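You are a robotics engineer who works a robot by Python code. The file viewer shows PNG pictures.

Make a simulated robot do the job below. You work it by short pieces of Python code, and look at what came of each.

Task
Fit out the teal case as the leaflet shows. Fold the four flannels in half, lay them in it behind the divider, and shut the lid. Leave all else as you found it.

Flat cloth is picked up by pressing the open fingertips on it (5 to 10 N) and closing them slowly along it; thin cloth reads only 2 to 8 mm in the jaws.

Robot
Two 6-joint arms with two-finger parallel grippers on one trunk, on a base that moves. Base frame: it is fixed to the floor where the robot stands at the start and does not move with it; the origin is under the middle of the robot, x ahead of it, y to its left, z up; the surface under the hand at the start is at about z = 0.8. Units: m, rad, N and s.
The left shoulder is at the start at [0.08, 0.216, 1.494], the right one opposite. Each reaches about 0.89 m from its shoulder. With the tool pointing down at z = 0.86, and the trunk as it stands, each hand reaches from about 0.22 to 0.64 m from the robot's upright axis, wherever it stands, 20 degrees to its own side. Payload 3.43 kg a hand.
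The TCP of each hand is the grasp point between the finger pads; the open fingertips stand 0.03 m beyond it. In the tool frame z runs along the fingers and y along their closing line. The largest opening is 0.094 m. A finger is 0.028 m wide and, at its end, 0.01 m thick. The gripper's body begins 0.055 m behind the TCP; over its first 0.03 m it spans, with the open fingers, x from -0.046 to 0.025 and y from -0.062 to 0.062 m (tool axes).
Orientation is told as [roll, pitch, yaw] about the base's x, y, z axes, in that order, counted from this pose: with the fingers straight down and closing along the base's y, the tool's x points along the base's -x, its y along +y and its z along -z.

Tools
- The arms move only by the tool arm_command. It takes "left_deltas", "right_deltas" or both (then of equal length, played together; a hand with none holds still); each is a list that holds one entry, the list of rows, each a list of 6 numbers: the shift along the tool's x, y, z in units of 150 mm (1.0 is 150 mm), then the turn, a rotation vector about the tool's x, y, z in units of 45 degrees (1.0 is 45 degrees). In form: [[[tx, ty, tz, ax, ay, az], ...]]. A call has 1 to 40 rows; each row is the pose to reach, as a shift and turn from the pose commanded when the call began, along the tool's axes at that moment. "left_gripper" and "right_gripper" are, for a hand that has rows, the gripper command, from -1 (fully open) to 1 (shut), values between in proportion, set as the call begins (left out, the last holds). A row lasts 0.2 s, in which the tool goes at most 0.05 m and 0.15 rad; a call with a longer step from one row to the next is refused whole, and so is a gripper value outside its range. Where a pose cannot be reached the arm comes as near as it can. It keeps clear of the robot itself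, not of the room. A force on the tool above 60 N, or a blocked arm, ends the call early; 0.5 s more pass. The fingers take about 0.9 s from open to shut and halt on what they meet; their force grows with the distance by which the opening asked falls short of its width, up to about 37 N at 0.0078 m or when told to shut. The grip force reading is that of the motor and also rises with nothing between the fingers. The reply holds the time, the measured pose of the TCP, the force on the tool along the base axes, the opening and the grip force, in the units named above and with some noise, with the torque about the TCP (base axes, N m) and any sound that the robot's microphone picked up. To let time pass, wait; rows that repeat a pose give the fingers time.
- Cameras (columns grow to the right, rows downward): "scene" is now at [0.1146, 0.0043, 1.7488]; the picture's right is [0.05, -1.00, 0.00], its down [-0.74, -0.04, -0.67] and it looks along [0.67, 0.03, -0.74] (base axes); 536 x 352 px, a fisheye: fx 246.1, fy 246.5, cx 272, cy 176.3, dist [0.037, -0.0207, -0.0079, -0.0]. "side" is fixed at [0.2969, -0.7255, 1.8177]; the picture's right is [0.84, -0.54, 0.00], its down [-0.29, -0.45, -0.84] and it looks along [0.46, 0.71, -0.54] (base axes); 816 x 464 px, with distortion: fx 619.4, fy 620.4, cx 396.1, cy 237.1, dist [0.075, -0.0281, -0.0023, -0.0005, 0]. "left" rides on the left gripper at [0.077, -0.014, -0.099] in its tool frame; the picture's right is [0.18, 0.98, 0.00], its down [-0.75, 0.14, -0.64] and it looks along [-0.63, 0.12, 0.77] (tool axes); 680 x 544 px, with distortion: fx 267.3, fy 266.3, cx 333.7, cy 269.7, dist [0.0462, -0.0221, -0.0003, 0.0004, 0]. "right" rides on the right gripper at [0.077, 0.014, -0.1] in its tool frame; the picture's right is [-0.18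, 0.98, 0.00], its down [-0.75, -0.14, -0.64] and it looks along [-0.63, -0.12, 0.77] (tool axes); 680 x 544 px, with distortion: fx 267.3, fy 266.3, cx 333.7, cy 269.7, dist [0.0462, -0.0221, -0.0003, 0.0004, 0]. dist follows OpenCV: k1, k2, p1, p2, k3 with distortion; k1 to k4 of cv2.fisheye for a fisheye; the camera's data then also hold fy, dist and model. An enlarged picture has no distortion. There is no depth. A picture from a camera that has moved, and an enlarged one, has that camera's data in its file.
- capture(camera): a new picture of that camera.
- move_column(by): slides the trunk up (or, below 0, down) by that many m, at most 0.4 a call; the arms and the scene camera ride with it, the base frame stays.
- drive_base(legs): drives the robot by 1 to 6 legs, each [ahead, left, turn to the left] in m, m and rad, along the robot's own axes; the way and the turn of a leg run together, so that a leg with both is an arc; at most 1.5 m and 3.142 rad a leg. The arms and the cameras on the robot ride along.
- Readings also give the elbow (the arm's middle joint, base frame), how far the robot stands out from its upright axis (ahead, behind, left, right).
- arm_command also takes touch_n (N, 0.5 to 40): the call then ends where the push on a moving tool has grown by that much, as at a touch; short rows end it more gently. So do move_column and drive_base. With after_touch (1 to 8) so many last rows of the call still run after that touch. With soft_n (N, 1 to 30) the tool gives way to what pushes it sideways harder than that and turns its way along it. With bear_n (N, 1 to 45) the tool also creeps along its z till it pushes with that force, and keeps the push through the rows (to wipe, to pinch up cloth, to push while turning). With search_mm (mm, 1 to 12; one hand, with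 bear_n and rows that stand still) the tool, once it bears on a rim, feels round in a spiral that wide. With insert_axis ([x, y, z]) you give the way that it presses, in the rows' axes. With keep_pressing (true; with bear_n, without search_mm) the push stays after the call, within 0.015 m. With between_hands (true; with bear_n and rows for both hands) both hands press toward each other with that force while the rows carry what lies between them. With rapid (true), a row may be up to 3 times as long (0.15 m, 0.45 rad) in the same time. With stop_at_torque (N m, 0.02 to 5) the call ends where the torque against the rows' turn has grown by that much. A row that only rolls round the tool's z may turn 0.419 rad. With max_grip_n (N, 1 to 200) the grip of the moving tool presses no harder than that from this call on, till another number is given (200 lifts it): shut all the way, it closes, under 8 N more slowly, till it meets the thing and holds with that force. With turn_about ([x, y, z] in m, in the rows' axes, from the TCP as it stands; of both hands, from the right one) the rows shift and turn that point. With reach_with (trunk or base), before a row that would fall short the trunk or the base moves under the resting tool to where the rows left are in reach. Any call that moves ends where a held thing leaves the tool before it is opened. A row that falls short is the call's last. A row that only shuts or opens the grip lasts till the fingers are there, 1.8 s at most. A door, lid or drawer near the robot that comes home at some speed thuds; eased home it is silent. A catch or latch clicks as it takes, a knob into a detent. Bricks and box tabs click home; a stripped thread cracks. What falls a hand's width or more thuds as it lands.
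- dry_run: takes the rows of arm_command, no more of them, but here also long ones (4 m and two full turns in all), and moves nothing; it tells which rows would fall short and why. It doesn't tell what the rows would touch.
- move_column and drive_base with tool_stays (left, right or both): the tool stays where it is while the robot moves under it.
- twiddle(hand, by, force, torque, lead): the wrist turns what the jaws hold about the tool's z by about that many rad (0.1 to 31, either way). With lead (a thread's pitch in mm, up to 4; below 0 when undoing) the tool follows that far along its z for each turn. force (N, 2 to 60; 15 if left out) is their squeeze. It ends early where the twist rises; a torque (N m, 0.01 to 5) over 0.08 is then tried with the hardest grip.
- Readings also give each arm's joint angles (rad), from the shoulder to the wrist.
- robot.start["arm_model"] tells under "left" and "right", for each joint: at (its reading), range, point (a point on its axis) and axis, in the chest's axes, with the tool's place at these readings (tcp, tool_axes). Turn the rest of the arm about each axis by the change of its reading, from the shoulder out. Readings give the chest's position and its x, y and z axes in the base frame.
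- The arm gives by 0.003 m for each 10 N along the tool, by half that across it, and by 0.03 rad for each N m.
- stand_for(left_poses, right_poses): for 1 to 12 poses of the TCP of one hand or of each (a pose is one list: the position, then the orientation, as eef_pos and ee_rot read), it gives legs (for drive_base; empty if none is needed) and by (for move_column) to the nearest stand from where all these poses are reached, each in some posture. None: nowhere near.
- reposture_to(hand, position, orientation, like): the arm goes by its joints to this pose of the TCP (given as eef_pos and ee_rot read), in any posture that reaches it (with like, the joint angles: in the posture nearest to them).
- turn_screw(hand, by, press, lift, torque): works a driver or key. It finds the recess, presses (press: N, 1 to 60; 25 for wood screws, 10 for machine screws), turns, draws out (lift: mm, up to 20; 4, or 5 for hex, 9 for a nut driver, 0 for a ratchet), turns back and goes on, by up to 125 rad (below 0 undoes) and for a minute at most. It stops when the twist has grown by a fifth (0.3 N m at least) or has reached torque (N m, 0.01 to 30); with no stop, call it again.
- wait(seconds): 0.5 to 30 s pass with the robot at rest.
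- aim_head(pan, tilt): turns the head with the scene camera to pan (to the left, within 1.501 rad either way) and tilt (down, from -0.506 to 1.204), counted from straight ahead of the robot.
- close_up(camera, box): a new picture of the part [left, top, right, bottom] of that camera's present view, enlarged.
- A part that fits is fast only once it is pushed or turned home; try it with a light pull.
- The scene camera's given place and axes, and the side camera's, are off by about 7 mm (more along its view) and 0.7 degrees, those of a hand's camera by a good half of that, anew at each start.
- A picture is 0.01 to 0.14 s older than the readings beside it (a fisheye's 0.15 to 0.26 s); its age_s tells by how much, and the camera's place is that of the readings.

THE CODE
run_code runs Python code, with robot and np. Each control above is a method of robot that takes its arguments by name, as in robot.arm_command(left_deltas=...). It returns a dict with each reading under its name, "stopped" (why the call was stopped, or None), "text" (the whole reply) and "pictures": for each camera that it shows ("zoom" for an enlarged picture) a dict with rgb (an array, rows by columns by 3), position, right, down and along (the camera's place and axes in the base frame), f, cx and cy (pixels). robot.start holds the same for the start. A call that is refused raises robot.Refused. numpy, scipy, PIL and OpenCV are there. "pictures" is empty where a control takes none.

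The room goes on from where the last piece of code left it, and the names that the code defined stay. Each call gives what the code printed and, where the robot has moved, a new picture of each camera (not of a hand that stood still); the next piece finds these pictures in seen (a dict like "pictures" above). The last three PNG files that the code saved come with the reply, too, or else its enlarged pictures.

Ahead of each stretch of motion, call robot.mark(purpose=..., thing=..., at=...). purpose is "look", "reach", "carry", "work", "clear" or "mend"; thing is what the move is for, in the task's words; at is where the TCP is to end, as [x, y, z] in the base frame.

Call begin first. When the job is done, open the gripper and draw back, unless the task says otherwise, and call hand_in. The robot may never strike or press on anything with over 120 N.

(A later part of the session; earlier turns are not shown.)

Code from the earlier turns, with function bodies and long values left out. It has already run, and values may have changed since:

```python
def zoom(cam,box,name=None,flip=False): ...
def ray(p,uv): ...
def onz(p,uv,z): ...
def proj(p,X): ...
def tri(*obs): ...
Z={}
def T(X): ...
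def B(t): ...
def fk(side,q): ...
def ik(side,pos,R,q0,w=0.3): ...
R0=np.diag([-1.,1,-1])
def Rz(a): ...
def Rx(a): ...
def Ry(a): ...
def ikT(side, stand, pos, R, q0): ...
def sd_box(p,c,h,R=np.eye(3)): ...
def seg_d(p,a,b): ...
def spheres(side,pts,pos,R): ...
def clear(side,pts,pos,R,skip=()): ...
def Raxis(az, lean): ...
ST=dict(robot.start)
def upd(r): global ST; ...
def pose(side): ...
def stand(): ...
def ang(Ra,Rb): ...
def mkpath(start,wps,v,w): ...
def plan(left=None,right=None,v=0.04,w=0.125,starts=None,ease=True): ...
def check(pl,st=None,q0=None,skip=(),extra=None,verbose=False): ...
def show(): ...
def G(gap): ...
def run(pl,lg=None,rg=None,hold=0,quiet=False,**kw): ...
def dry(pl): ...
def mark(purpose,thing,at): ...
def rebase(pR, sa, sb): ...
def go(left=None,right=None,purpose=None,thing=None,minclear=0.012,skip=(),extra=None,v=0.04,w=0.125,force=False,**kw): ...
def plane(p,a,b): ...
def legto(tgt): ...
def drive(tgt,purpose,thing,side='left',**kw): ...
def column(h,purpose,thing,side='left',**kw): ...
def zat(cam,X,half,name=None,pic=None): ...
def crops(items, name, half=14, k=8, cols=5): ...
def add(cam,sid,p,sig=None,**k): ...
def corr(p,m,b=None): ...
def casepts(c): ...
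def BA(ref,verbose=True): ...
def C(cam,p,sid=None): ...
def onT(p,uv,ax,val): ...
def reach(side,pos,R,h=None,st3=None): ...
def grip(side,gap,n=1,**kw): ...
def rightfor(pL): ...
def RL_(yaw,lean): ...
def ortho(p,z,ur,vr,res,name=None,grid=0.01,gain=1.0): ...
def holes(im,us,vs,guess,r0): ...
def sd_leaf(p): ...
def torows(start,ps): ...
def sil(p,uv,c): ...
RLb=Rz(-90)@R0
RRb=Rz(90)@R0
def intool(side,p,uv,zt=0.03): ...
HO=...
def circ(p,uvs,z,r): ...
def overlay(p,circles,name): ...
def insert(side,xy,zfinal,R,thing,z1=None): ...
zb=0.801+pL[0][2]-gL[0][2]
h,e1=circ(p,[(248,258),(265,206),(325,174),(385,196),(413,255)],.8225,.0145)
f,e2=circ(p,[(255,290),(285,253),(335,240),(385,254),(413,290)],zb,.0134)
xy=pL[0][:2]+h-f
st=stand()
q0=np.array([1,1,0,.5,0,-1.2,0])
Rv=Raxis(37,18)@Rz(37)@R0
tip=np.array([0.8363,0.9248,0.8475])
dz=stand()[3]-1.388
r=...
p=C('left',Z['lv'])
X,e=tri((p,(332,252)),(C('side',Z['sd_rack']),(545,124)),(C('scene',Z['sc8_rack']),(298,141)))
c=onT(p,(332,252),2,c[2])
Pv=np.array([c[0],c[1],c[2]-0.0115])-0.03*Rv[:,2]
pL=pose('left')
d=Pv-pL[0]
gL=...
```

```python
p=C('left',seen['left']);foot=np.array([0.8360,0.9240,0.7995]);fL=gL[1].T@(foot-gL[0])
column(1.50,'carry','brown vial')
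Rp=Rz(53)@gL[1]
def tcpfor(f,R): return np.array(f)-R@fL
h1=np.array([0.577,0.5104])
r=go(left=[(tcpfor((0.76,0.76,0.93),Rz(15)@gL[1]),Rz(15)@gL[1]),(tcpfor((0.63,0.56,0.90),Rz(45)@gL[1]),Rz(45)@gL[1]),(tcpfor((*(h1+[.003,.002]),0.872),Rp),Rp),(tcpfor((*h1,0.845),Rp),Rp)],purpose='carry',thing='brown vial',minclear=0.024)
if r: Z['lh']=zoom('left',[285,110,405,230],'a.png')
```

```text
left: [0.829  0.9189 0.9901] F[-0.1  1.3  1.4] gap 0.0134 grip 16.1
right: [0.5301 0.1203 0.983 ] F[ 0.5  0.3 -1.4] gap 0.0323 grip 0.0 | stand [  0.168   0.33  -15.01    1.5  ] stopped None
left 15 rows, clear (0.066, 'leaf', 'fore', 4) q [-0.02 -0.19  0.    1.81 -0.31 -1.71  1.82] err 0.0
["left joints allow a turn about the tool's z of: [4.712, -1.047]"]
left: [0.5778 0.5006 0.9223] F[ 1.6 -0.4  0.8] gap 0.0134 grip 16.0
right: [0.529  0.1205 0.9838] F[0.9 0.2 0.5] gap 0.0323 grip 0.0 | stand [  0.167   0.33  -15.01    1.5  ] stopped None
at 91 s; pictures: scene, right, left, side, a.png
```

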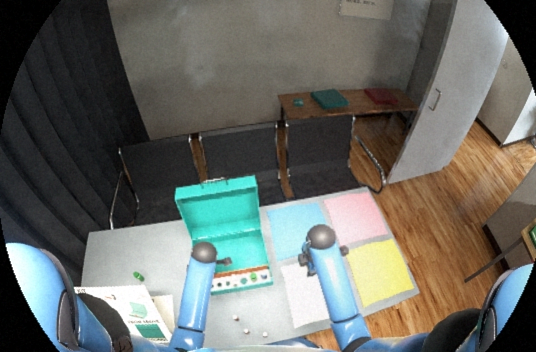

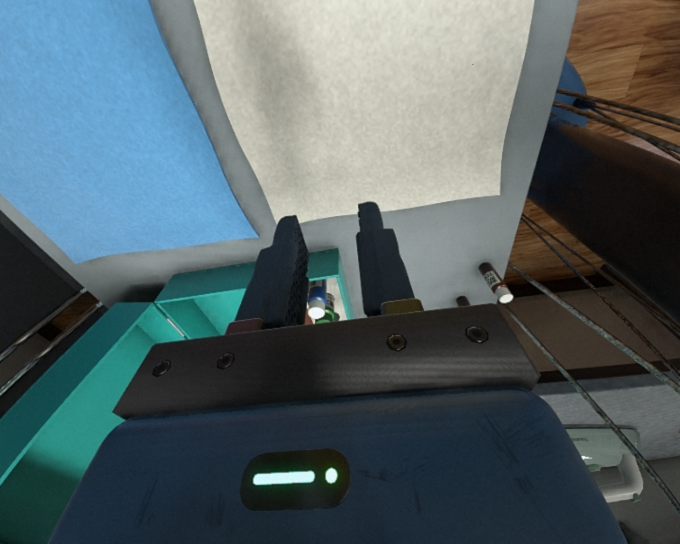

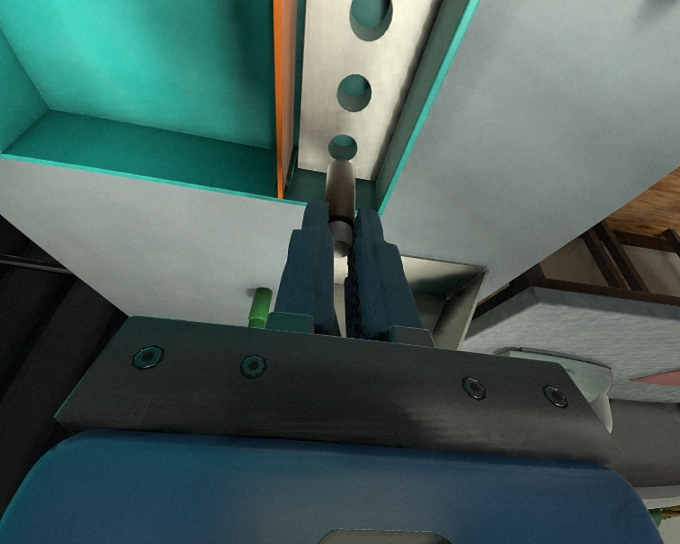

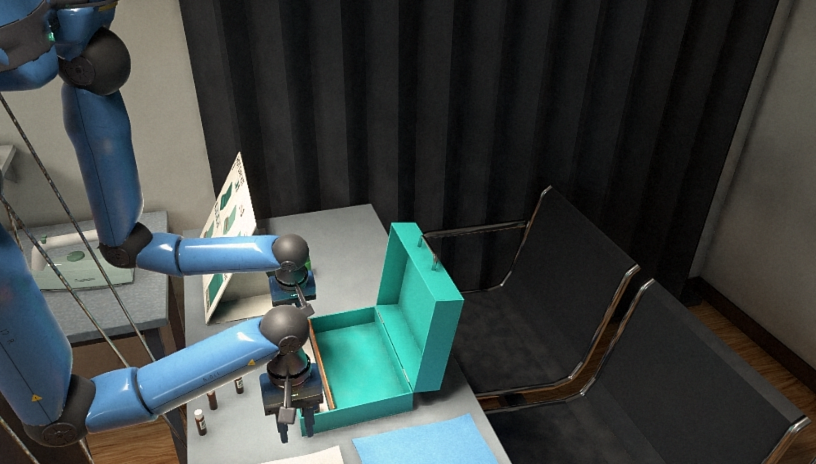

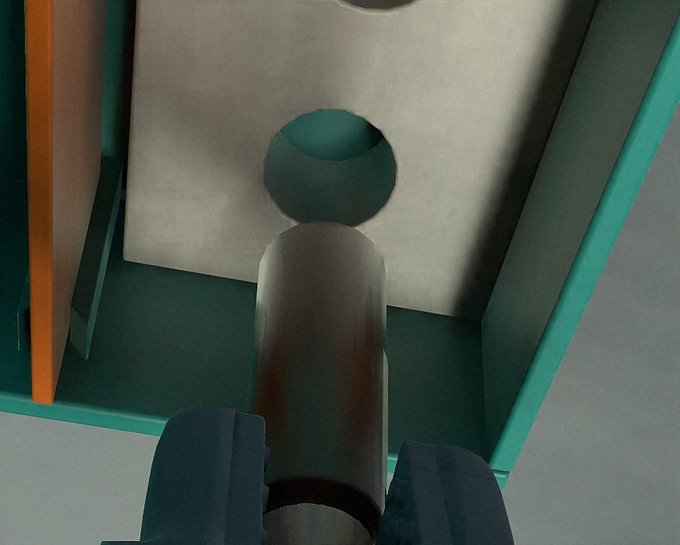

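```python
p=C('left',Z['lh']);pL=pose('left');fw=pL[0]+pL[1]@fL
h,e1=circ(p,[(263,170),(282,126),(330,109),(378,127),(397,175),(375,215),(287,214)],.8225,.0095);f,e2=circ(p,[(259,268),(278,236),(322,221),(365,235),(385,265)],fw[2],.0084)
print(h,e1,f,e2,fw);xy=pL[0][:2]+h-f;print(xy)
if np.linalg.norm(h-f)<0.004:
    ok=insert('left',xy,pL[0][2]-(fw[2]-0.8065),pL[1],'brown vial')
    if ok: mark('clear','brown vial',pose('left')[0]);grip('left',0.028,n=1)
for st3 in [(0.10,0.25,-8),(0.09,0.24,-8),(0.08,0.24,-10),(0.09,0.22,-12)]:
    print(st3)
    for n,h_,pos,R in [('g1',1.46,(0.6466,0.7853,0.88),RRb),('g1',1.5,(0.6466,0.7853,0.88),RRb),('v1',1.5,(0.436,0.40,0.88),RRb),('v2',1.5,(0.38,0.37,0.88),RRb),('v2up',1.5,(0.38,0.37,0.93),RRb),('v3',1.5,(0.356,0.31,0.88),RRb)]:
        x=reach('left',pos,R,h_,st3);print('  ',n,h_,x[0][:60],x[1],x[2],x[3][0])
```

```text
[0.5762 0.5098] 0.0003 [0.5764 0.5099] 0.0002 [0.5779 0.5097 0.8455]
[0.5776 0.5005]
left 7 rows, clear (0.071, 'case', 'body', 6) q [-0.02 -0.17  0.    1.66 -0.3  -1.59  1.86] err 0.0
["left joints allow a turn about the tool's z of: [4.712, -1.047]"]
left: [0.5784 0.5    0.8821] F[0.9 1.  4.4] gap 0.0134 grip 15.7
right: [0.529  0.1205 0.9839] F[1.  0.3 0.4] gap 0.0323 grip 0.0 | stand [  0.167   0.33  -15.01    1.5  ] stopped None
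dz -0.0012
["left joints allow a turn about the tool's z of: [4.712, -1.047]"]
left: [0.5787 0.5001 0.8808] F[0.5 0.5 1.8] gap 0.0282 grip 0.0
right: [0.5292 0.1204 0.9837] F[1.  0.3 0.4] gap 0.0323 grip 0.0 | stand [  0.168   0.33  -15.018   1.5  ] stopped None
(0.1, 0.25, -8)
   g1 1.46 ok 0.0 [ 0.79  0.65  0.    0.68 -0.   -1.34  0.92] (0.021, 'leaf', 'fore')
   g1 1.5 ok 0.0044 [ 0.79  0.82  0.    0.22 -0.   -1.03  0.92] (0.037, 'leaf', 'body')
   v1 1.5 ok 0.0 [-0.09 -0.33  0.    1.82  0.   -1.5   1.8 ] (0.094, 'case', 'body')
   v2 1.5 ok 0.0 [-0.31 -0.44  0.    1.9   0.   -1.46  2.02] (0.131, 'case', 'body')
   v2up 1.5 ok 0.0 [-0.31 -0.46  0.    2.07  0.   -1.61  2.02] (0.167, 'case', 'body')
   v3 1.5 ok 0.0 [-0.63 -0.4   0.    1.88  0.   -1.48  2.34] (0.133, 'table', 'body')
(0.09, 0.24, -8)
   g1 1.46 ok 0.0 [ 0.79  0.75  0.    0.5  -0.   -1.25  0.92] (0.031, 'leaf', 'fore')
   g1 1.5 SHORT (row 1: the arm is stretched; short by 0.017 m and 0.0 0.0143 [ 0.79  0.83  0.    0.22 -0.   -1.03  0.92] (0.037, 'leaf', 'body')
   v1 1.5 ok 0.0 [-0.04 -0.31  0.    1.81  0.   -1.5   1.75] (0.094, 'case', 'body')
   v2 1.5 ok 0.0 [-0.24 -0.43  0.    1.89  0.   -1.47  1.95] (0.131, 'case', 'body')
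   v2up 1.5 ok 0.0 [-0.24 -0.45  0.    2.06  0.   -1.62  1.95] (0.167, 'case', 'body')
   v3 1.5 ok 0.0 [-0.56 -0.4   0.    1.88  0.   -1.48  2.27] (0.133, 'table', 'body')
(0.08, 0.24, -10)
   g1 1.46 ok 0.0 [ 0.83  0.8   0.    0.4  -0.   -1.2   0.91] (0.037, 'leaf', 'fore')
   g1 1.5 SHORT (row 1: the arm is stretched; short by 0.022 m and 0.0 0.0177 [ 0.83  0.83  0.    0.22 -0.   -1.02  0.91] (0.037, 'leaf', 'body')
   v1 1.5 ok 0.0 [ 0.02 -0.3   0.    1.8   0.   -1.5   1.73] (0.094, 'case', 'body')
   v2 1.5 ok 0.0 [-0.18 -0.42  0.    1.89  0.   -1.47  1.93] (0.131, 'case', 'body')
   v2up 1.5 ok 0.0 [-0.18 -0.44  0.    2.06  0.   -1.62  1.93] (0.167, 'case', 'body')
   v3 1.5 ok 0.0 [-0.5  -0.4   0.    1.88  0.   -1.48  2.25] (0.133, 'table', 'body')
(0.09, 0.22, -12)
   g1 1.46 ok 0.0 [ 0.92  0.84  0.    0.32 -0.   -1.16  0.86] (0.037, 'leaf', 'body')
   g1 1.5 SHORT (row 1: the arm is stretched; short by 0.024 m and 0.0 0.0192 [ 0.92  0.83  0.    0.22 -0.   -1.02  0.86] (0.037, 'leaf', 'body')
   v1 1.5 ok 0.0 [ 0.15 -0.35  0.    1.84  0.   -1.49  1.64] (0.094, 'case', 'body')
   v2 1.5 ok 0.0 [-0.05 -0.49  0.    1.93  0.   -1.44  1.83] (0.131, 'case', 'body')
   v2up 1.5 ok 0.0 [-0.05 -0.51  0.    2.1   0.   -1.59  1.83] (0.167, 'case', 'body')
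   v3 1.5 ok 0.0 [-0.42 -0.48  0.    1.92  0.   -1.45  2.2 ] (0.133, 'table', 'body')
at 94 s; pictures: scene, left, side
```

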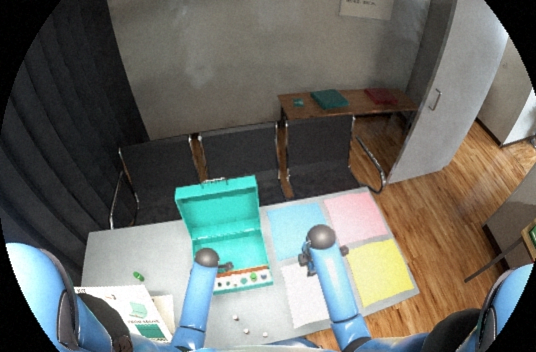

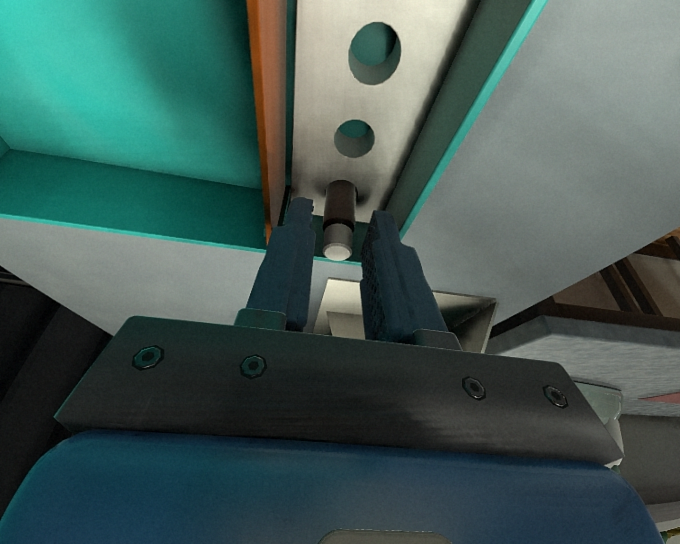

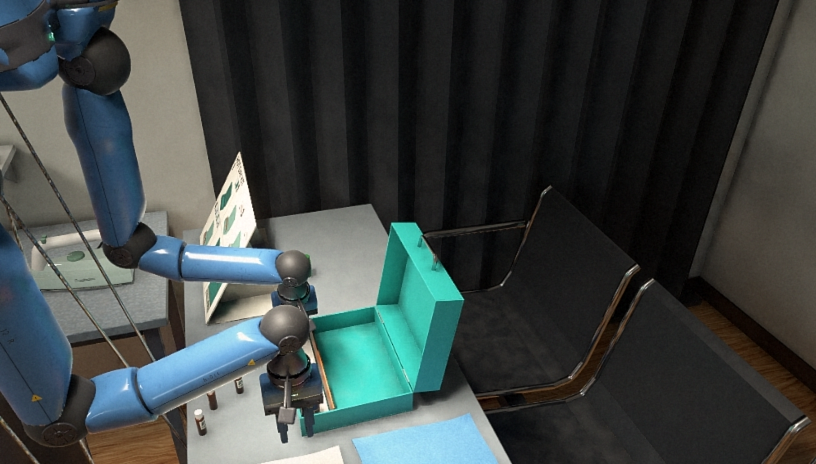

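```python
SC=(0.085,0.24,-8);st=stand();x=rebase(((0.4361,0.4003,0.925),RRb),SC+(st[3],),st);print(x[0])
pL=pose('left')
r=go(left=[(pL[0]+[0,-.003,.033],pL[1]),x],purpose='reach',thing='brown vial',lg=0.034,v=0.03)
if r:
    drive(SC,'reach','brown vial')
    Z['lv']=zoom('left',[270,100,410,240],'a.png')
```

```text
[0.5358 0.4461 0.925 ]
left 5 rows, clear (0.091, 'case', 'body', 0) q [-0.03 -0.31  0.    1.95  0.   -1.65  1.74] err 0.0
["left joints allow a turn about the tool's z of: [4.712, -1.222]"]
left: [0.5345 0.4453 0.9249] F[0.1 0.8 0.7] gap 0.0342 grip 0.1
right: [0.5288 0.1204 0.9839] F[0.9 0.5 0.2] gap 0.0323 grip 0.0 | stand [  0.167   0.33  -15.01    1.5  ] stopped None
left: [0.437  0.4023 0.924 ] F[-0.7 -1.6  0.1] gap 0.0342 grip 0.1
right: [0.4712 0.0787 0.9835] F[ 0.4  0.1 -0.3] gap 0.0323 grip 0.1 | stand [ 0.087  0.243 -7.974  1.5  ] stopped None
at 97 s; pictures: scene, right, left, side, a.png
```

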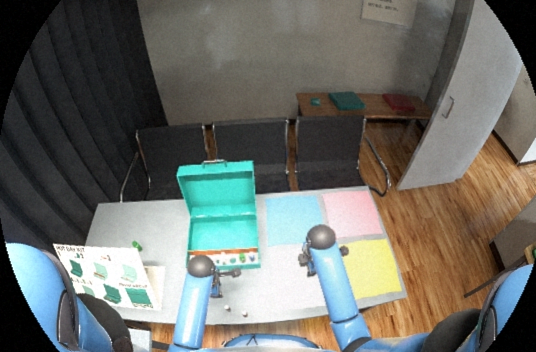

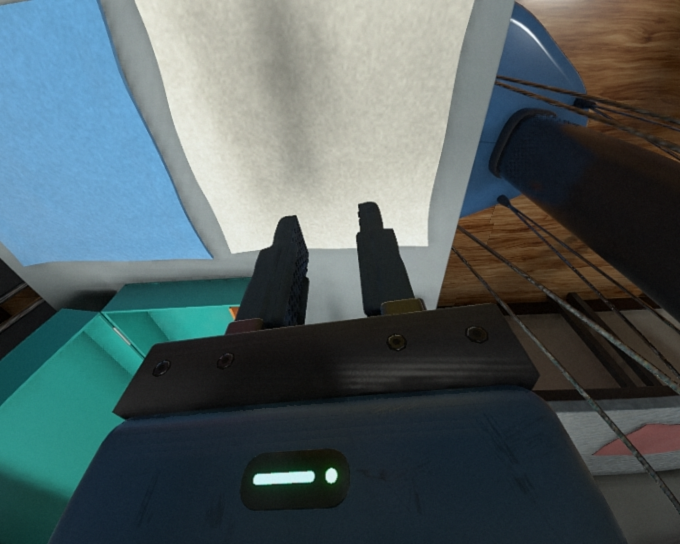

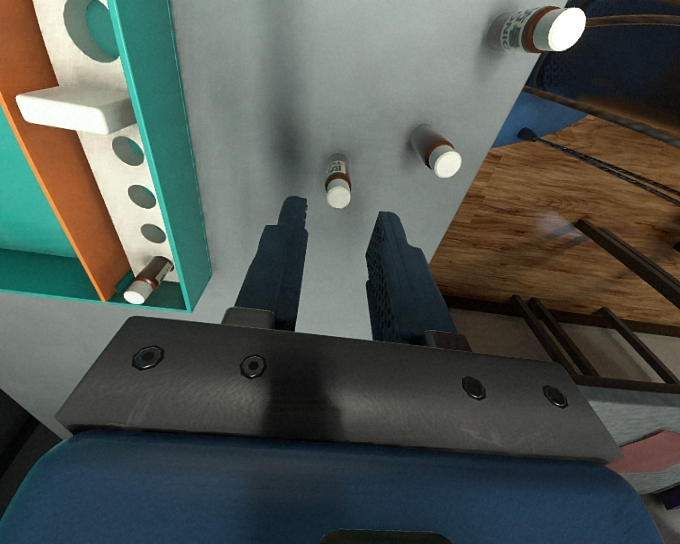

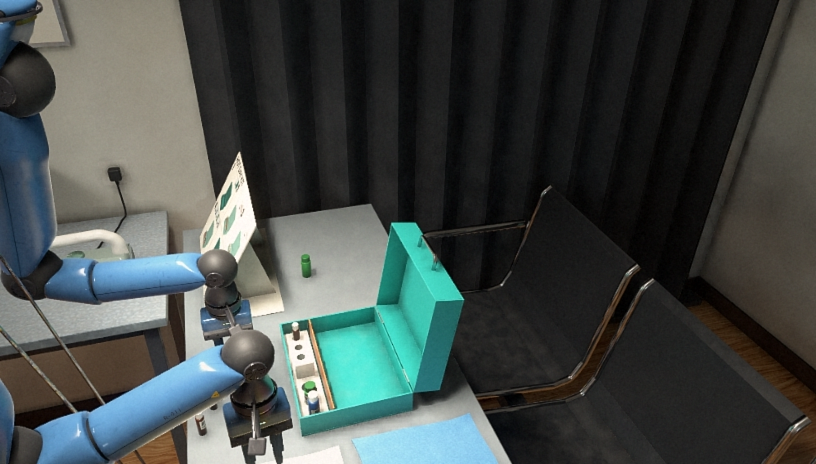

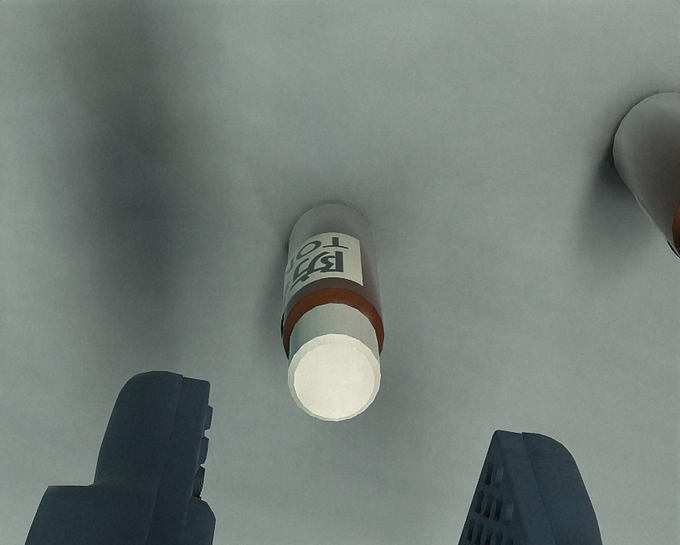

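```python
p=C('left',Z['lv']);c=onT(p,(334,379),2,.8615);pn=C('left',seen['left'])
V2=onT(pn,(447,163.5),2,.8618);V3=onT(pn,(567,29.5),2,.8618);print(c,V2,V3)
def pick_vial(c,hole):
    global gL
    r=go(left=[((c[0],c[1],0.905),RRb),((c[0],c[1],c[2]+0.0185),RRb)],purpose='reach',thing='brown vial',v=0.018)
    if not r: return
    grip('left',0.0,n=2,max_grip_n=18);gL=pose('left')
    if ST['left_finger_gap']<0.01: print('missed');return
    h=np.array(hole);a=np.array(c[:2])
    r=go(left=[((*a,0.91),RRb),((*(a*.6+h*.4),0.956),RRb),((*(a*.04+h*.96),0.953),RRb),((*h,0.926),RRb)],purpose='carry',thing='brown vial',v=0.032)
    if r: Z['lh']=zoom('left',[285,110,405,230],'a.png')
pick_vial(c,(0.5779,0.4772))
```

```text
[0.4357 0.399  0.8615] [0.3807 0.3683 0.8618] [0.3563 0.308  0.8618]
left 4 rows, clear (0.094, 'case', 'body', 3) q [-0.05 -0.3   0.    1.8   0.   -1.51  1.76] err 0.0
["left joints allow a turn about the tool's z of: [4.712, -1.222]"]
left: [0.4348 0.3973 0.8814] F[-0.   0.5  1.6] gap 0.0342 grip 0.1
right: [0.4691 0.0764 0.9837] F[ 0.6 -0.3  0.2] gap 0.0323 grip 0.0 | stand [ 0.085  0.24  -7.979  1.5  ] stopped None
["left joints allow a turn about the tool's z of: [4.712, -1.222]"]
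left: [0.4345 0.3975 0.8813] F[-0.3  0.4  2.4] gap 0.0134 grip 15.2
right: [0.4691 0.0762 0.9837] F[ 0.6 -0.3  0.2] gap 0.0323 grip 0.1 | stand [ 0.085  0.24  -7.979  1.5  ] stopped None
left 9 rows, clear (0.111, 'case', 'body', 0) q [ 0.23  0.08  0.    1.57  0.   -1.65  1.48] err 0.0
["left joints allow a turn about the tool's z of: [4.363, -1.396]"]
left: [0.5788 0.4767 0.9251] F[-1.7  0.4  1.9] gap 0.0134 grip 15.4
right: [0.4692 0.0763 0.9837] F[ 0.6  0.3 -0.1] gap 0.0323 grip 0.2 | stand [ 0.085  0.24  -7.979  1.5  ] stopped None
at 103 s; pictures: scene, left, side, a.png
```

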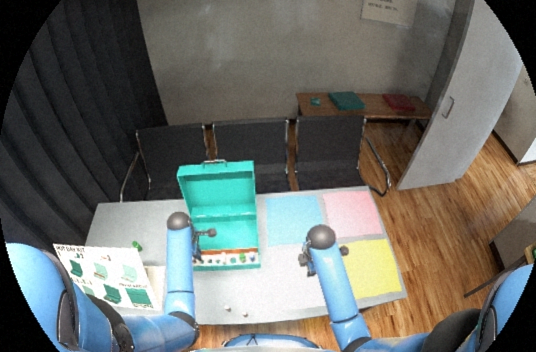

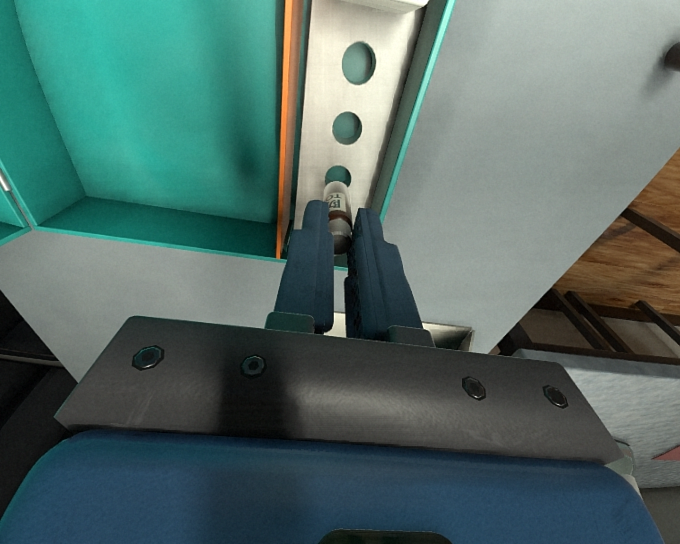

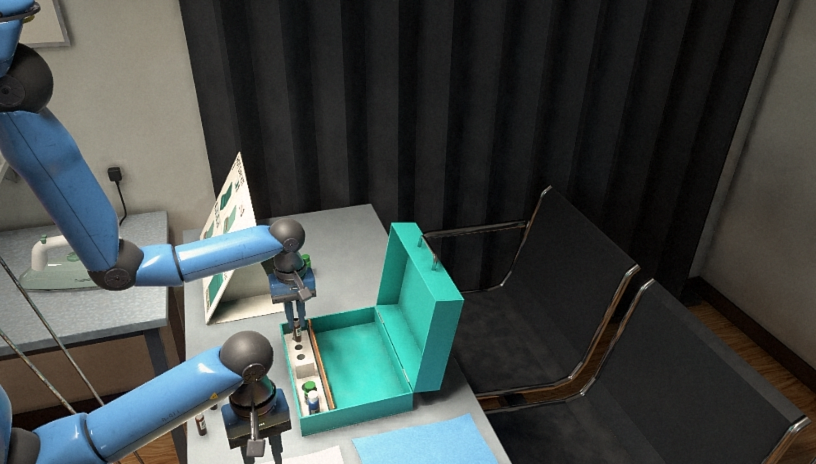

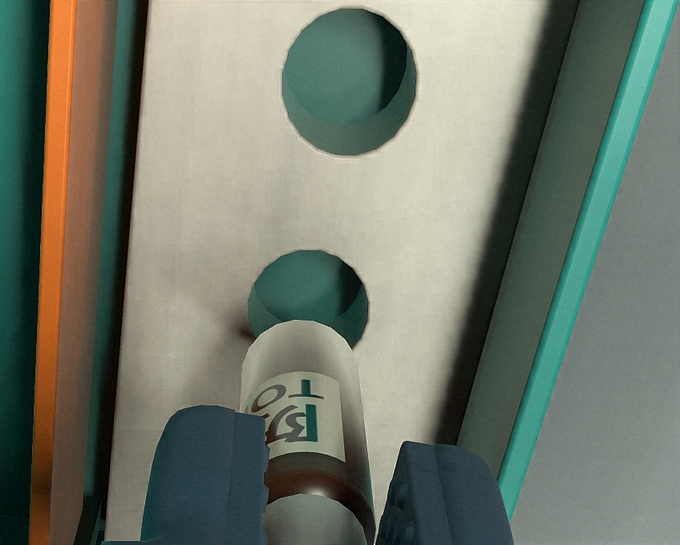

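```python
p=C('left',Z['lh']);pL=pose('left');zb=0.802+pL[0][2]-gL[0][2]
h,e1=circ(p,[(248,310),(264,268),(310,250),(354,269),(369,312)],.8225,.0095);f,e2=circ(p,[(243,365),(260,335),(298,320),(337,332),(355,362)],zb,.0084)
capc=circ(p,[(267,505),(305,494),(345,508),(362,535)],zb+.047,.0071)
print(h,e1,f,e2,'cap',capc,pL[0]);xy=pL[0][:2]+h-f;print(xy)
im,us,vs=ortho(p,0.8225,(0.55,0.61),(0.42,0.50),0.0002);print(holes(im,us,vs,[HO[3]],[.0095]))
```

```text
[0.5768 0.4764] 0.0002 [0.5782 0.4775] 0.0001 cap (array([0.5779, 0.4778]), 0.0001) [0.5788 0.4767 0.9251]
[0.5774 0.4756]
[[0.5771 0.4433 0.0096 0.    ]]
at 103 s; pictures: none, as the robot has not moved
```

```python
def next_vial(c,hole):
    P0=pose('left')[0];a=np.array(c[:2]);m=P0[:2]
    global gL
    r=go(left=[((*m,0.915),RRb),((*(m*.5+a*.5),0.935),RRb),((*a,0.912),RRb),((*a,c[2]+0.0185),RRb)],purpose='reach',thing='brown vial',v=0.032,lg=0.032)
    if not r: return
    grip('left',0.0,n=2,max_grip_n=18);gL=pose('left')
    if ST['left_finger_gap']<0.01: print('missed');return
    h=np.array(hole)
    r=go(left=[((*a,0.91),RRb),((*(a*.6+h*.4),0.957),RRb),((*(a*.04+h*.96),0.956),RRb),((*h,0.926),RRb)],purpose='carry',thing='brown vial',v=0.032)
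    if r: Z['lh']=zoom('left',[285,110,405,230],'a.png')
ok=insert('left',xy,gL[0][2]+0.0045,RRb,'brown vial')
if ok:
    mark('clear','brown vial',pose('left')[0]);grip('left',0.03,n=1)
    next_vial((0.380,0.3683,0.8618),(0.5775,0.4433))
```

```text
left 7 rows, clear (0.084, 'case', 'body', 6) q [ 0.23  0.09  0.    1.43  0.   -1.52  1.48] err 0.0
["left joints allow a turn about the tool's z of: [4.363, -1.396]", "stopped in row 7 (left hand): the force on the tool changed by as much as was asked; the commanded pose now lies on the row's line, as far along as the tool got"]
left: [0.5778 0.476  0.8872] F[-1.3  0.3  2.2] gap 0.0134 grip 15.4
right: [0.4692 0.0763 0.9836] F[ 0.7  0.6 -0.1] gap 0.0323 grip 0.0 | stand [ 0.085  0.24  -7.979  1.5  ] stopped stopped in row 7 (left hand): the force on the tool changed by as much as was asked; the commanded pose now lies on the row's line, as far along as the tool got
dz 0.0014
["left joints allow a turn about the tool's z of: [4.363, -1.396]"]
left: [0.5768 0.476  0.8866] F[-1.2  0.2  1.7] gap 0.0304 grip 0.1
right: [0.4692 0.0763 0.9837] F[ 0.8  0.6 -0.1] gap 0.0323 grip 0.0 | stand [ 0.085  0.24  -7.979  1.5  ] stopped None
left 11 rows, clear (0.107, 'case', 'body', 0) q [-0.24 -0.41  0.    1.89  0.   -1.47  1.95] err 0.0
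["left joints allow a turn about the tool's z of: [4.887, -1.047]"]
left: [0.379  0.3686 0.8796] F[-0.5 -1.2  1.5] gap 0.0304 grip 0.1
right: [0.4691 0.0762 0.9838] F[0.4 0.4 0. ] gap 0.0323 grip 0.1 | stand [ 0.085  0.24  -7.979  1.5  ] stopped None
["left joints allow a turn about the tool's z of: [4.887, -1.047]"]
left: [0.3793 0.3686 0.8795] F[-0.7 -0.7  2.2] gap 0.0134 grip 15.9
right: [0.4691 0.0762 0.9838] F[ 0.5  0.4 -0.1] gap 0.0323 grip 0.1 | stand [ 0.085  0.24  -7.979  1.5  ] stopped None
left 10 rows, clear (0.127, 'case', 'body', 9) q [ 0.14  0.08  0.    1.58  0.   -1.66  1.57] err 0.0
["left joints allow a turn about the tool's z of: [4.538, -1.396]"]
left: [0.5772 0.4444 0.9256] F[-0.   0.7  0.5] gap 0.0134 grip 16.2
right: [0.4692 0.0763 0.9837] F[ 0.4  0.6 -0.7] gap 0.0323 grip 0.0 | stand [ 0.085  0.24  -7.979  1.5  ] stopped None
at 114 s; pictures: scene, left, side, a.png
```

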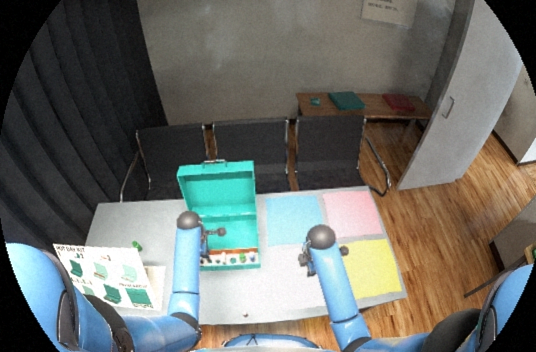

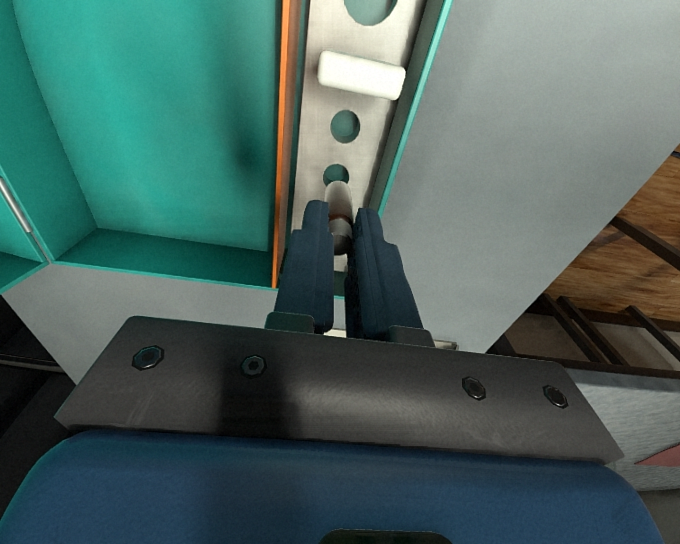

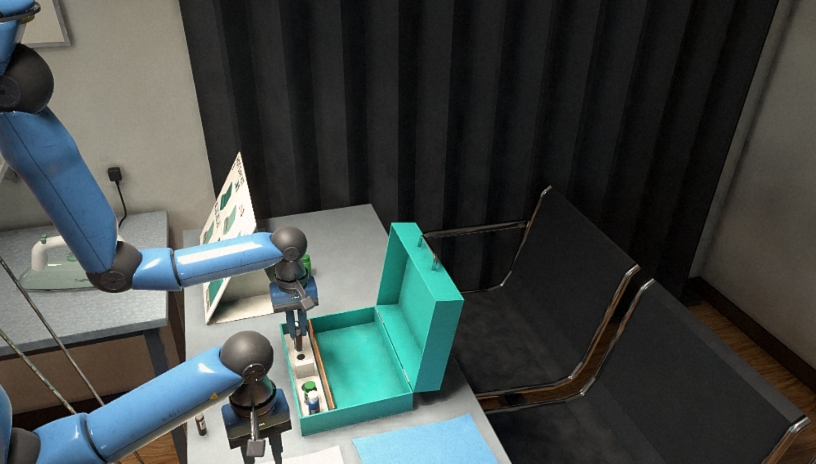

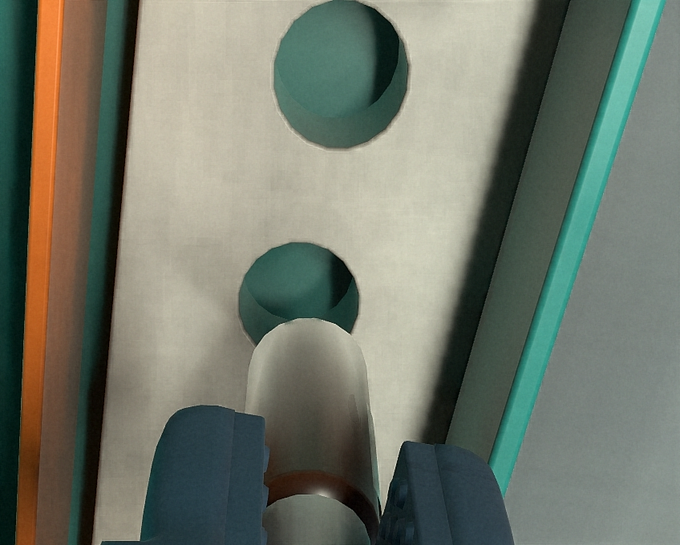

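```python
p=C('left',Z['lh']);pL=pose('left');zb=0.802+pL[0][2]-gL[0][2]
h,e1=circ(p,[(238,302),(255,260),(300,242),(344,261),(359,303)],.8225,.0095);f,e2=circ(p,[(249,365),(267,333),(305,318),(345,331),(364,362)],zb,.0084)
print(h,e1,f,e2,pL[0]);xy=pL[0][:2]+h-f;print(xy)
if np.linalg.norm(h-f)<0.003:
    ok=insert('left',xy,gL[0][2]+0.005,RRb,'brown vial')
    if ok:
        mark('clear','brown vial',pose('left')[0]);grip('left',0.03,n=1)
        next_vial((0.3565,0.3075,0.8618),(0.578,0.4102))
```

```text
[0.5766 0.4433] 0.0001 [0.5755 0.444 ] 0.0 [0.5772 0.4444 0.9256]
[0.5783 0.4437]
left 7 rows, clear (0.083, 'case', 'body', 6) q [ 0.14  0.09  0.    1.42  0.   -1.51  1.57] err 0.0
["left joints allow a turn about the tool's z of: [4.538, -1.396]", "stopped in row 7 (left hand): the force on the tool changed by as much as was asked; the commanded pose now lies on the row's line, as far along as the tool got"]
left: [0.5792 0.4432 0.8855] F[-0.2  0.5  1.7] gap 0.0134 grip 16.0
right: [0.4692 0.0763 0.9837] F[-0.1  0.2  0. ] gap 0.0323 grip 0.0 | stand [ 0.085  0.24  -7.979  1.5  ] stopped stopped in row 7 (left hand): the force on the tool changed by as much as was asked; the commanded pose now lies on the row's line, as far along as the tool got
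dz 0.001
["left joints allow a turn about the tool's z of: [4.538, -1.396]"]
left: [0.5785 0.4432 0.885 ] F[-0.3  0.4  1. ] gap 0.0304 grip 0.0
right: [0.4692 0.0763 0.9837] F[0.  0.2 0. ] gap 0.0323 grip 0.1 | stand [ 0.085  0.24  -7.979  1.5  ] stopped None
left 12 rows, clear (0.106, 'case', 'body', 0) q [-0.55 -0.38  0.    1.87  0.   -1.48  2.26] err 0.0
["left joints allow a turn about the tool's z of: [5.236, -0.698]"]
left: [0.3561 0.308  0.8805] F[0.2 0.9 1.5] gap 0.0304 grip 0.0
right: [0.4692 0.0763 0.9837] F[ 0.1  0.5 -0.1] gap 0.0323 grip 0.0 | stand [ 0.085  0.24  -7.979  1.5  ] stopped None
["left joints allow a turn about the tool's z of: [5.236, -0.698]"]
left: [0.3565 0.308  0.8815] F[0.4 1.1 0.7] gap 0.0131 grip 16.4
right: [0.4691 0.0762 0.9837] F[ 0.1  0.4 -0.1] gap 0.0323 grip 0.0 | stand [ 0.085  0.24  -7.979  1.5  ] stopped None
left 11 rows, clear (0.127, 'case', 'body', 10) q [ 0.06  0.08  0.    1.57  0.   -1.65  1.65] err 0.0
["left joints allow a turn about the tool's z of: [4.538, -1.222]"]
left: [0.5786 0.4093 0.9253] F[-1.6 -0.2  1.9] gap 0.0131 grip 17.1
right: [0.4692 0.0763 0.9837] F[ 0.1  0.4 -0.1] gap 0.0323 grip 0.1 | stand [ 0.085  0.24  -7.979  1.5  ] stopped None
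at 125 s; pictures: scene, left, side, a.png
```

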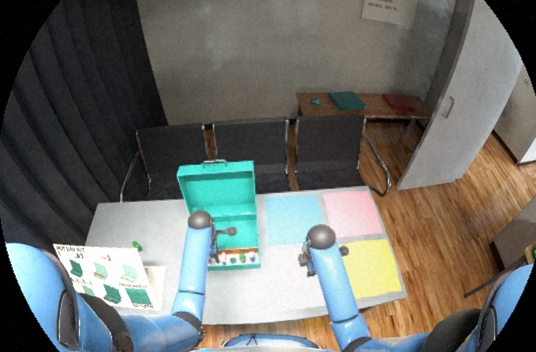

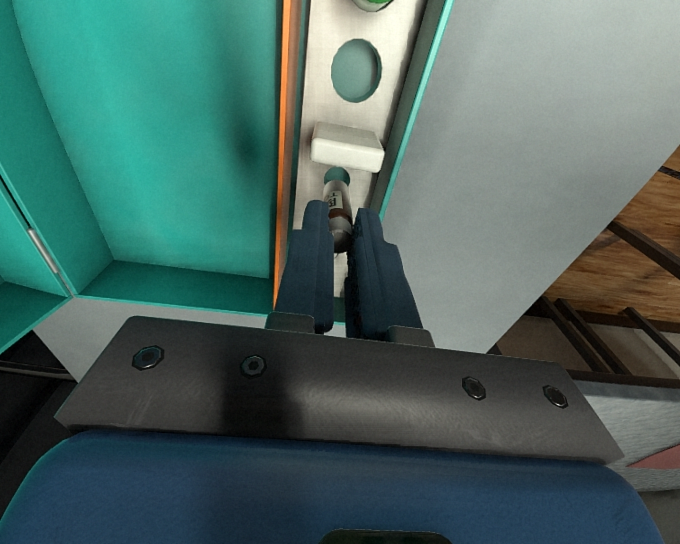

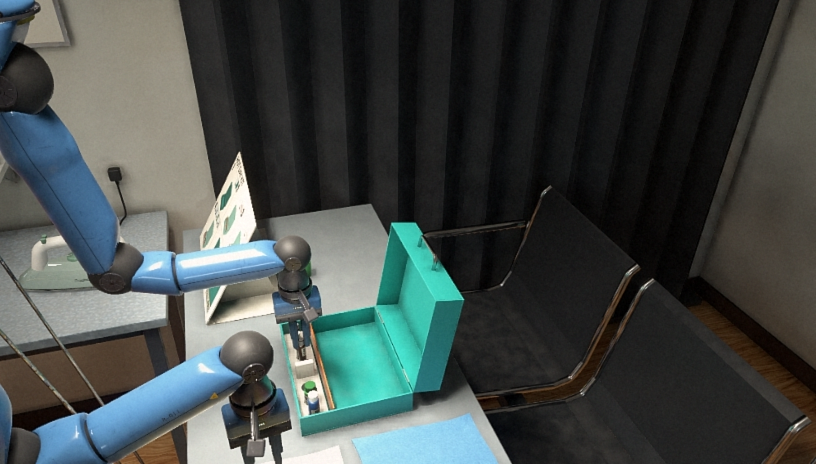

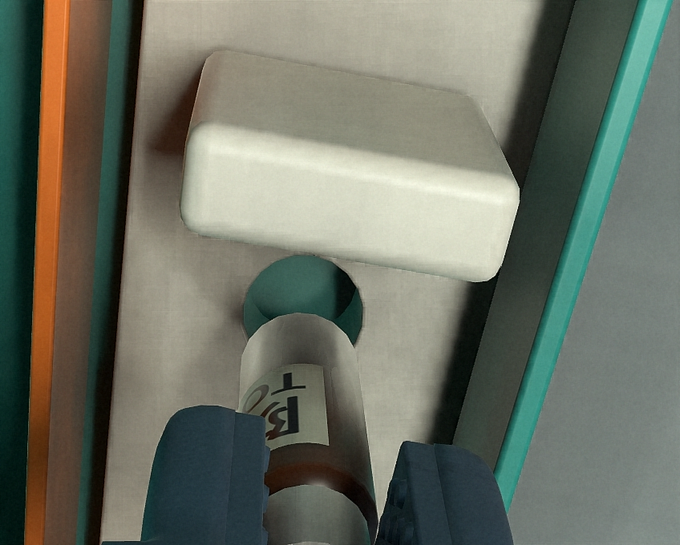

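```python
p=C('left',Z['lh']);pL=pose('left');zb=0.802+pL[0][2]-gL[0][2]
h,e1=circ(p,[(243,314),(259,273),(304,254),(348,273),(363,315)],.8225,.0095);f,e2=circ(p,[(243,358),(261,327),(298,313),(338,326),(357,356)],zb,.0084)
print(h,e1,f,e2,pL[0]);xy=pL[0][:2]+h-f;print(xy)
if np.linalg.norm(h-f)<0.003:
    ok=insert('left',xy,gL[0][2]+0.005,RRb,'brown vial')
    if ok:
        mark('clear','brown vial',pose('left')[0]);grip('left',0.03,n=1)
        r=go(left=[((*xy,0.918),RRb),((0.68,0.55,0.955),RRb),((0.70,0.69,0.955),RRb),((0.6466,0.784,0.922),RRb)],purpose='reach',thing='green bottle',lg=0.042,minclear=0.028)
        if r: Z['lv']=zoom('left',[270,110,410,250],'a.png')
```

```text
[0.5768 0.4102] 0.0001 [0.5776 0.4094] 0.0 [0.5786 0.4093 0.9253]
[0.5778 0.4101]
left 7 rows, clear (0.085, 'case', 'body', 6) q [ 0.06  0.09  0.    1.43  0.   -1.52  1.65] err 0.0
["left joints allow a turn about the tool's z of: [4.538, -1.222]"]
left: [0.5773 0.4102 0.8866] F[-0.8  0.3  6.4] gap 0.0131 grip 16.4
right: [0.4685 0.0762 0.984 ] F[-0.   0.4  0. ] gap 0.0323 grip 0.2 | stand [ 0.084  0.24  -7.974  1.5  ] stopped None
dz 0.0001
["left joints allow a turn about the tool's z of: [4.538, -1.222]"]
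left: [0.5782 0.4102 0.8862] F[-0.6 -0.3  1.8] gap 0.0301 grip 0.1
right: [0.4692 0.0763 0.9837] F[ 0.4  0.3 -0.3] gap 0.0323 grip 0.0 | stand [ 0.085  0.24  -7.979  1.5  ] stopped None
left 15 rows, clear (0.044, 'leaf', 'body', 14) q [ 0.79  0.77  0.    0.47 -0.   -1.24  0.92] err 0.0
["left joints allow a turn about the tool's z of: [3.84, -2.094]"]
left: [0.6449 0.7839 0.9198] F[0.9 0.4 0.9] gap 0.0422 grip 0.1
right: [0.4692 0.0762 0.9837] F[ 0.5  0.5 -0.3] gap 0.0323 grip 0.0 | stand [ 0.085  0.24  -7.979  1.5  ] stopped None
at 132 s; pictures: scene, left, side, a.png
```

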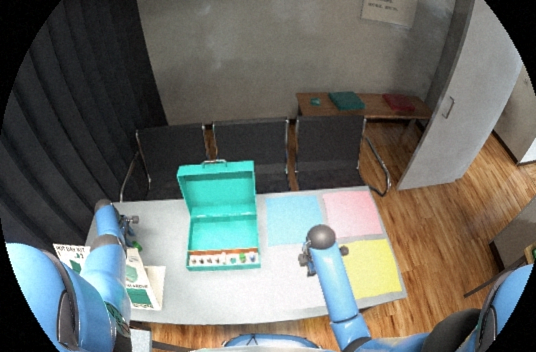

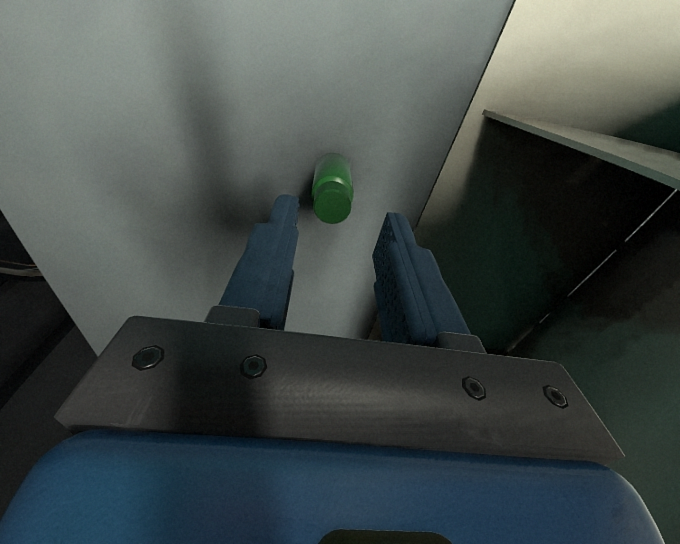

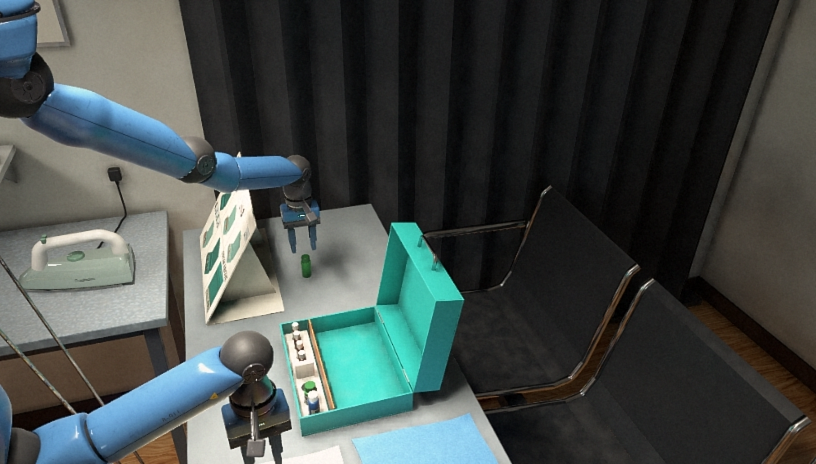

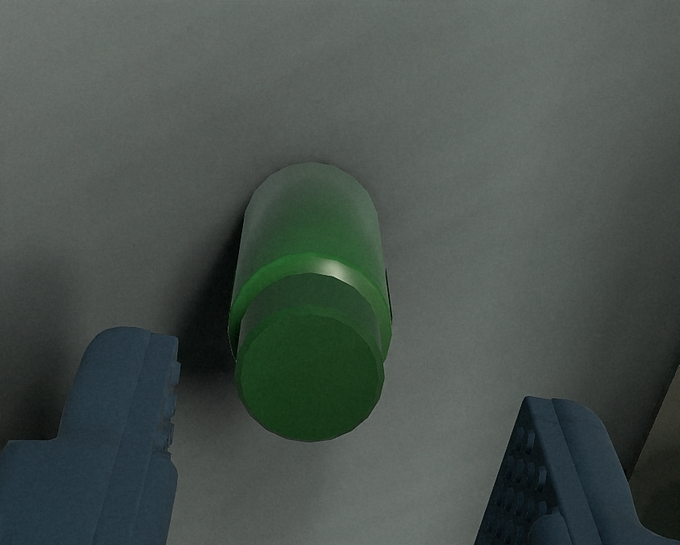

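```python
p=C('left',Z['lv']);c=onT(p,(310,378),2,.8625);print(c,pose('left')[0])
x=reach('left',(c[0],c[1],0.8805),RRb,1.464);print(x)
if x[0]=='ok' and x[3][0][0]>0.025:
    column(1.464,'reach','green bottle')
    r=go(left=[((c[0],c[1],0.8805),RRb)],purpose='reach',thing='green bottle',v=0.01)
    if r:
        grip('left',0.0,n=2,max_grip_n=18);gL=pose('left')
        if ST['left_finger_gap']>0.018:
            column(1.50,'carry','green bottle')
            r=go(left=[((0.675,0.75,0.945),RRb),((0.69,0.63,0.965),RRb),((0.60,0.40,0.965),RRb),((0.5795,0.349,0.955),RRb),((0.5788,0.3472,0.93),RRb)],purpose='carry',thing='green bottle',minclear=0.028)
            if r: Z['lh']=zoom('left',[275,110,405,240],'a.png')
```

```text
[0.6465 0.7845 0.8625] [0.6449 0.7839 0.9198]
('ok', np.float64(0.0), array([ 0.79,  0.82,  0.  ,  0.36, -0.  , -1.17,  0.92]), [(0.037, 'leaf', 'body'), (0.075, 'g1', 'body'), (0.123, 'g2', 'body')])
left: [0.6444 0.7837 0.8846] F[1.  0.3 1.5] gap 0.0422 grip 0.1
right: [0.469  0.0765 0.9488] F[ 1.2  1.1 -0.8] gap 0.0323 grip 0.1 | stand [ 0.084  0.24  -7.979  1.464] stopped None
left 2 rows, clear (0.037, 'leaf', 'body', 0) q [ 0.79  0.82  0.    0.35 -0.   -1.17  0.92] err 0.0
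["left joints allow a turn about the tool's z of: [3.84, -2.094]"]
left: [0.6467 0.785  0.8806] F[0.9 0.2 1.6] gap 0.0422 grip 0.1
right: [0.469  0.0765 0.9484] F[ 1.2  1.1 -0.7] gap 0.0323 grip 0.1 | stand [ 0.085  0.24  -7.979  1.464] stopped None
["left joints allow a turn about the tool's z of: [3.84, -2.094]"]
left: [0.6464 0.7847 0.8804] F[ 0.9 -0.2  1. ] gap 0.0218 grip 15.5
right: [0.4691 0.0766 0.9484] F[ 1.2  1.1 -0.7] gap 0.0323 grip 0.0 | stand [ 0.085  0.24  -7.979  1.464] stopped None
left: [0.6466 0.7845 0.9159] F[-0.5 -0.   0.2] gap 0.0218 grip 16.2
right: [0.4693 0.0765 0.9837] F[ 0.2 -0.4 -0.4] gap 0.0323 grip 0.0 | stand [ 0.085  0.24  -7.979  1.5  ] stopped None
left 14 rows, clear (0.059, 'leaf', 'body', 0) q [-0.1   0.11  0.    1.55  0.   -1.66  1.81] err 0.0
["left joints allow a turn about the tool's z of: [4.712, -1.047]"]
left: [0.5778 0.3473 0.9304] F[-0.1  1.3  1.6] gap 0.0218 grip 16.1
right: [0.4694 0.0768 0.9841] F[ 0.6  0.2 -0.2] gap 0.0323 grip 0.0 | stand [ 0.085  0.24  -7.974  1.5  ] stopped None
at 140 s; pictures: scene, left, side, a.png
```

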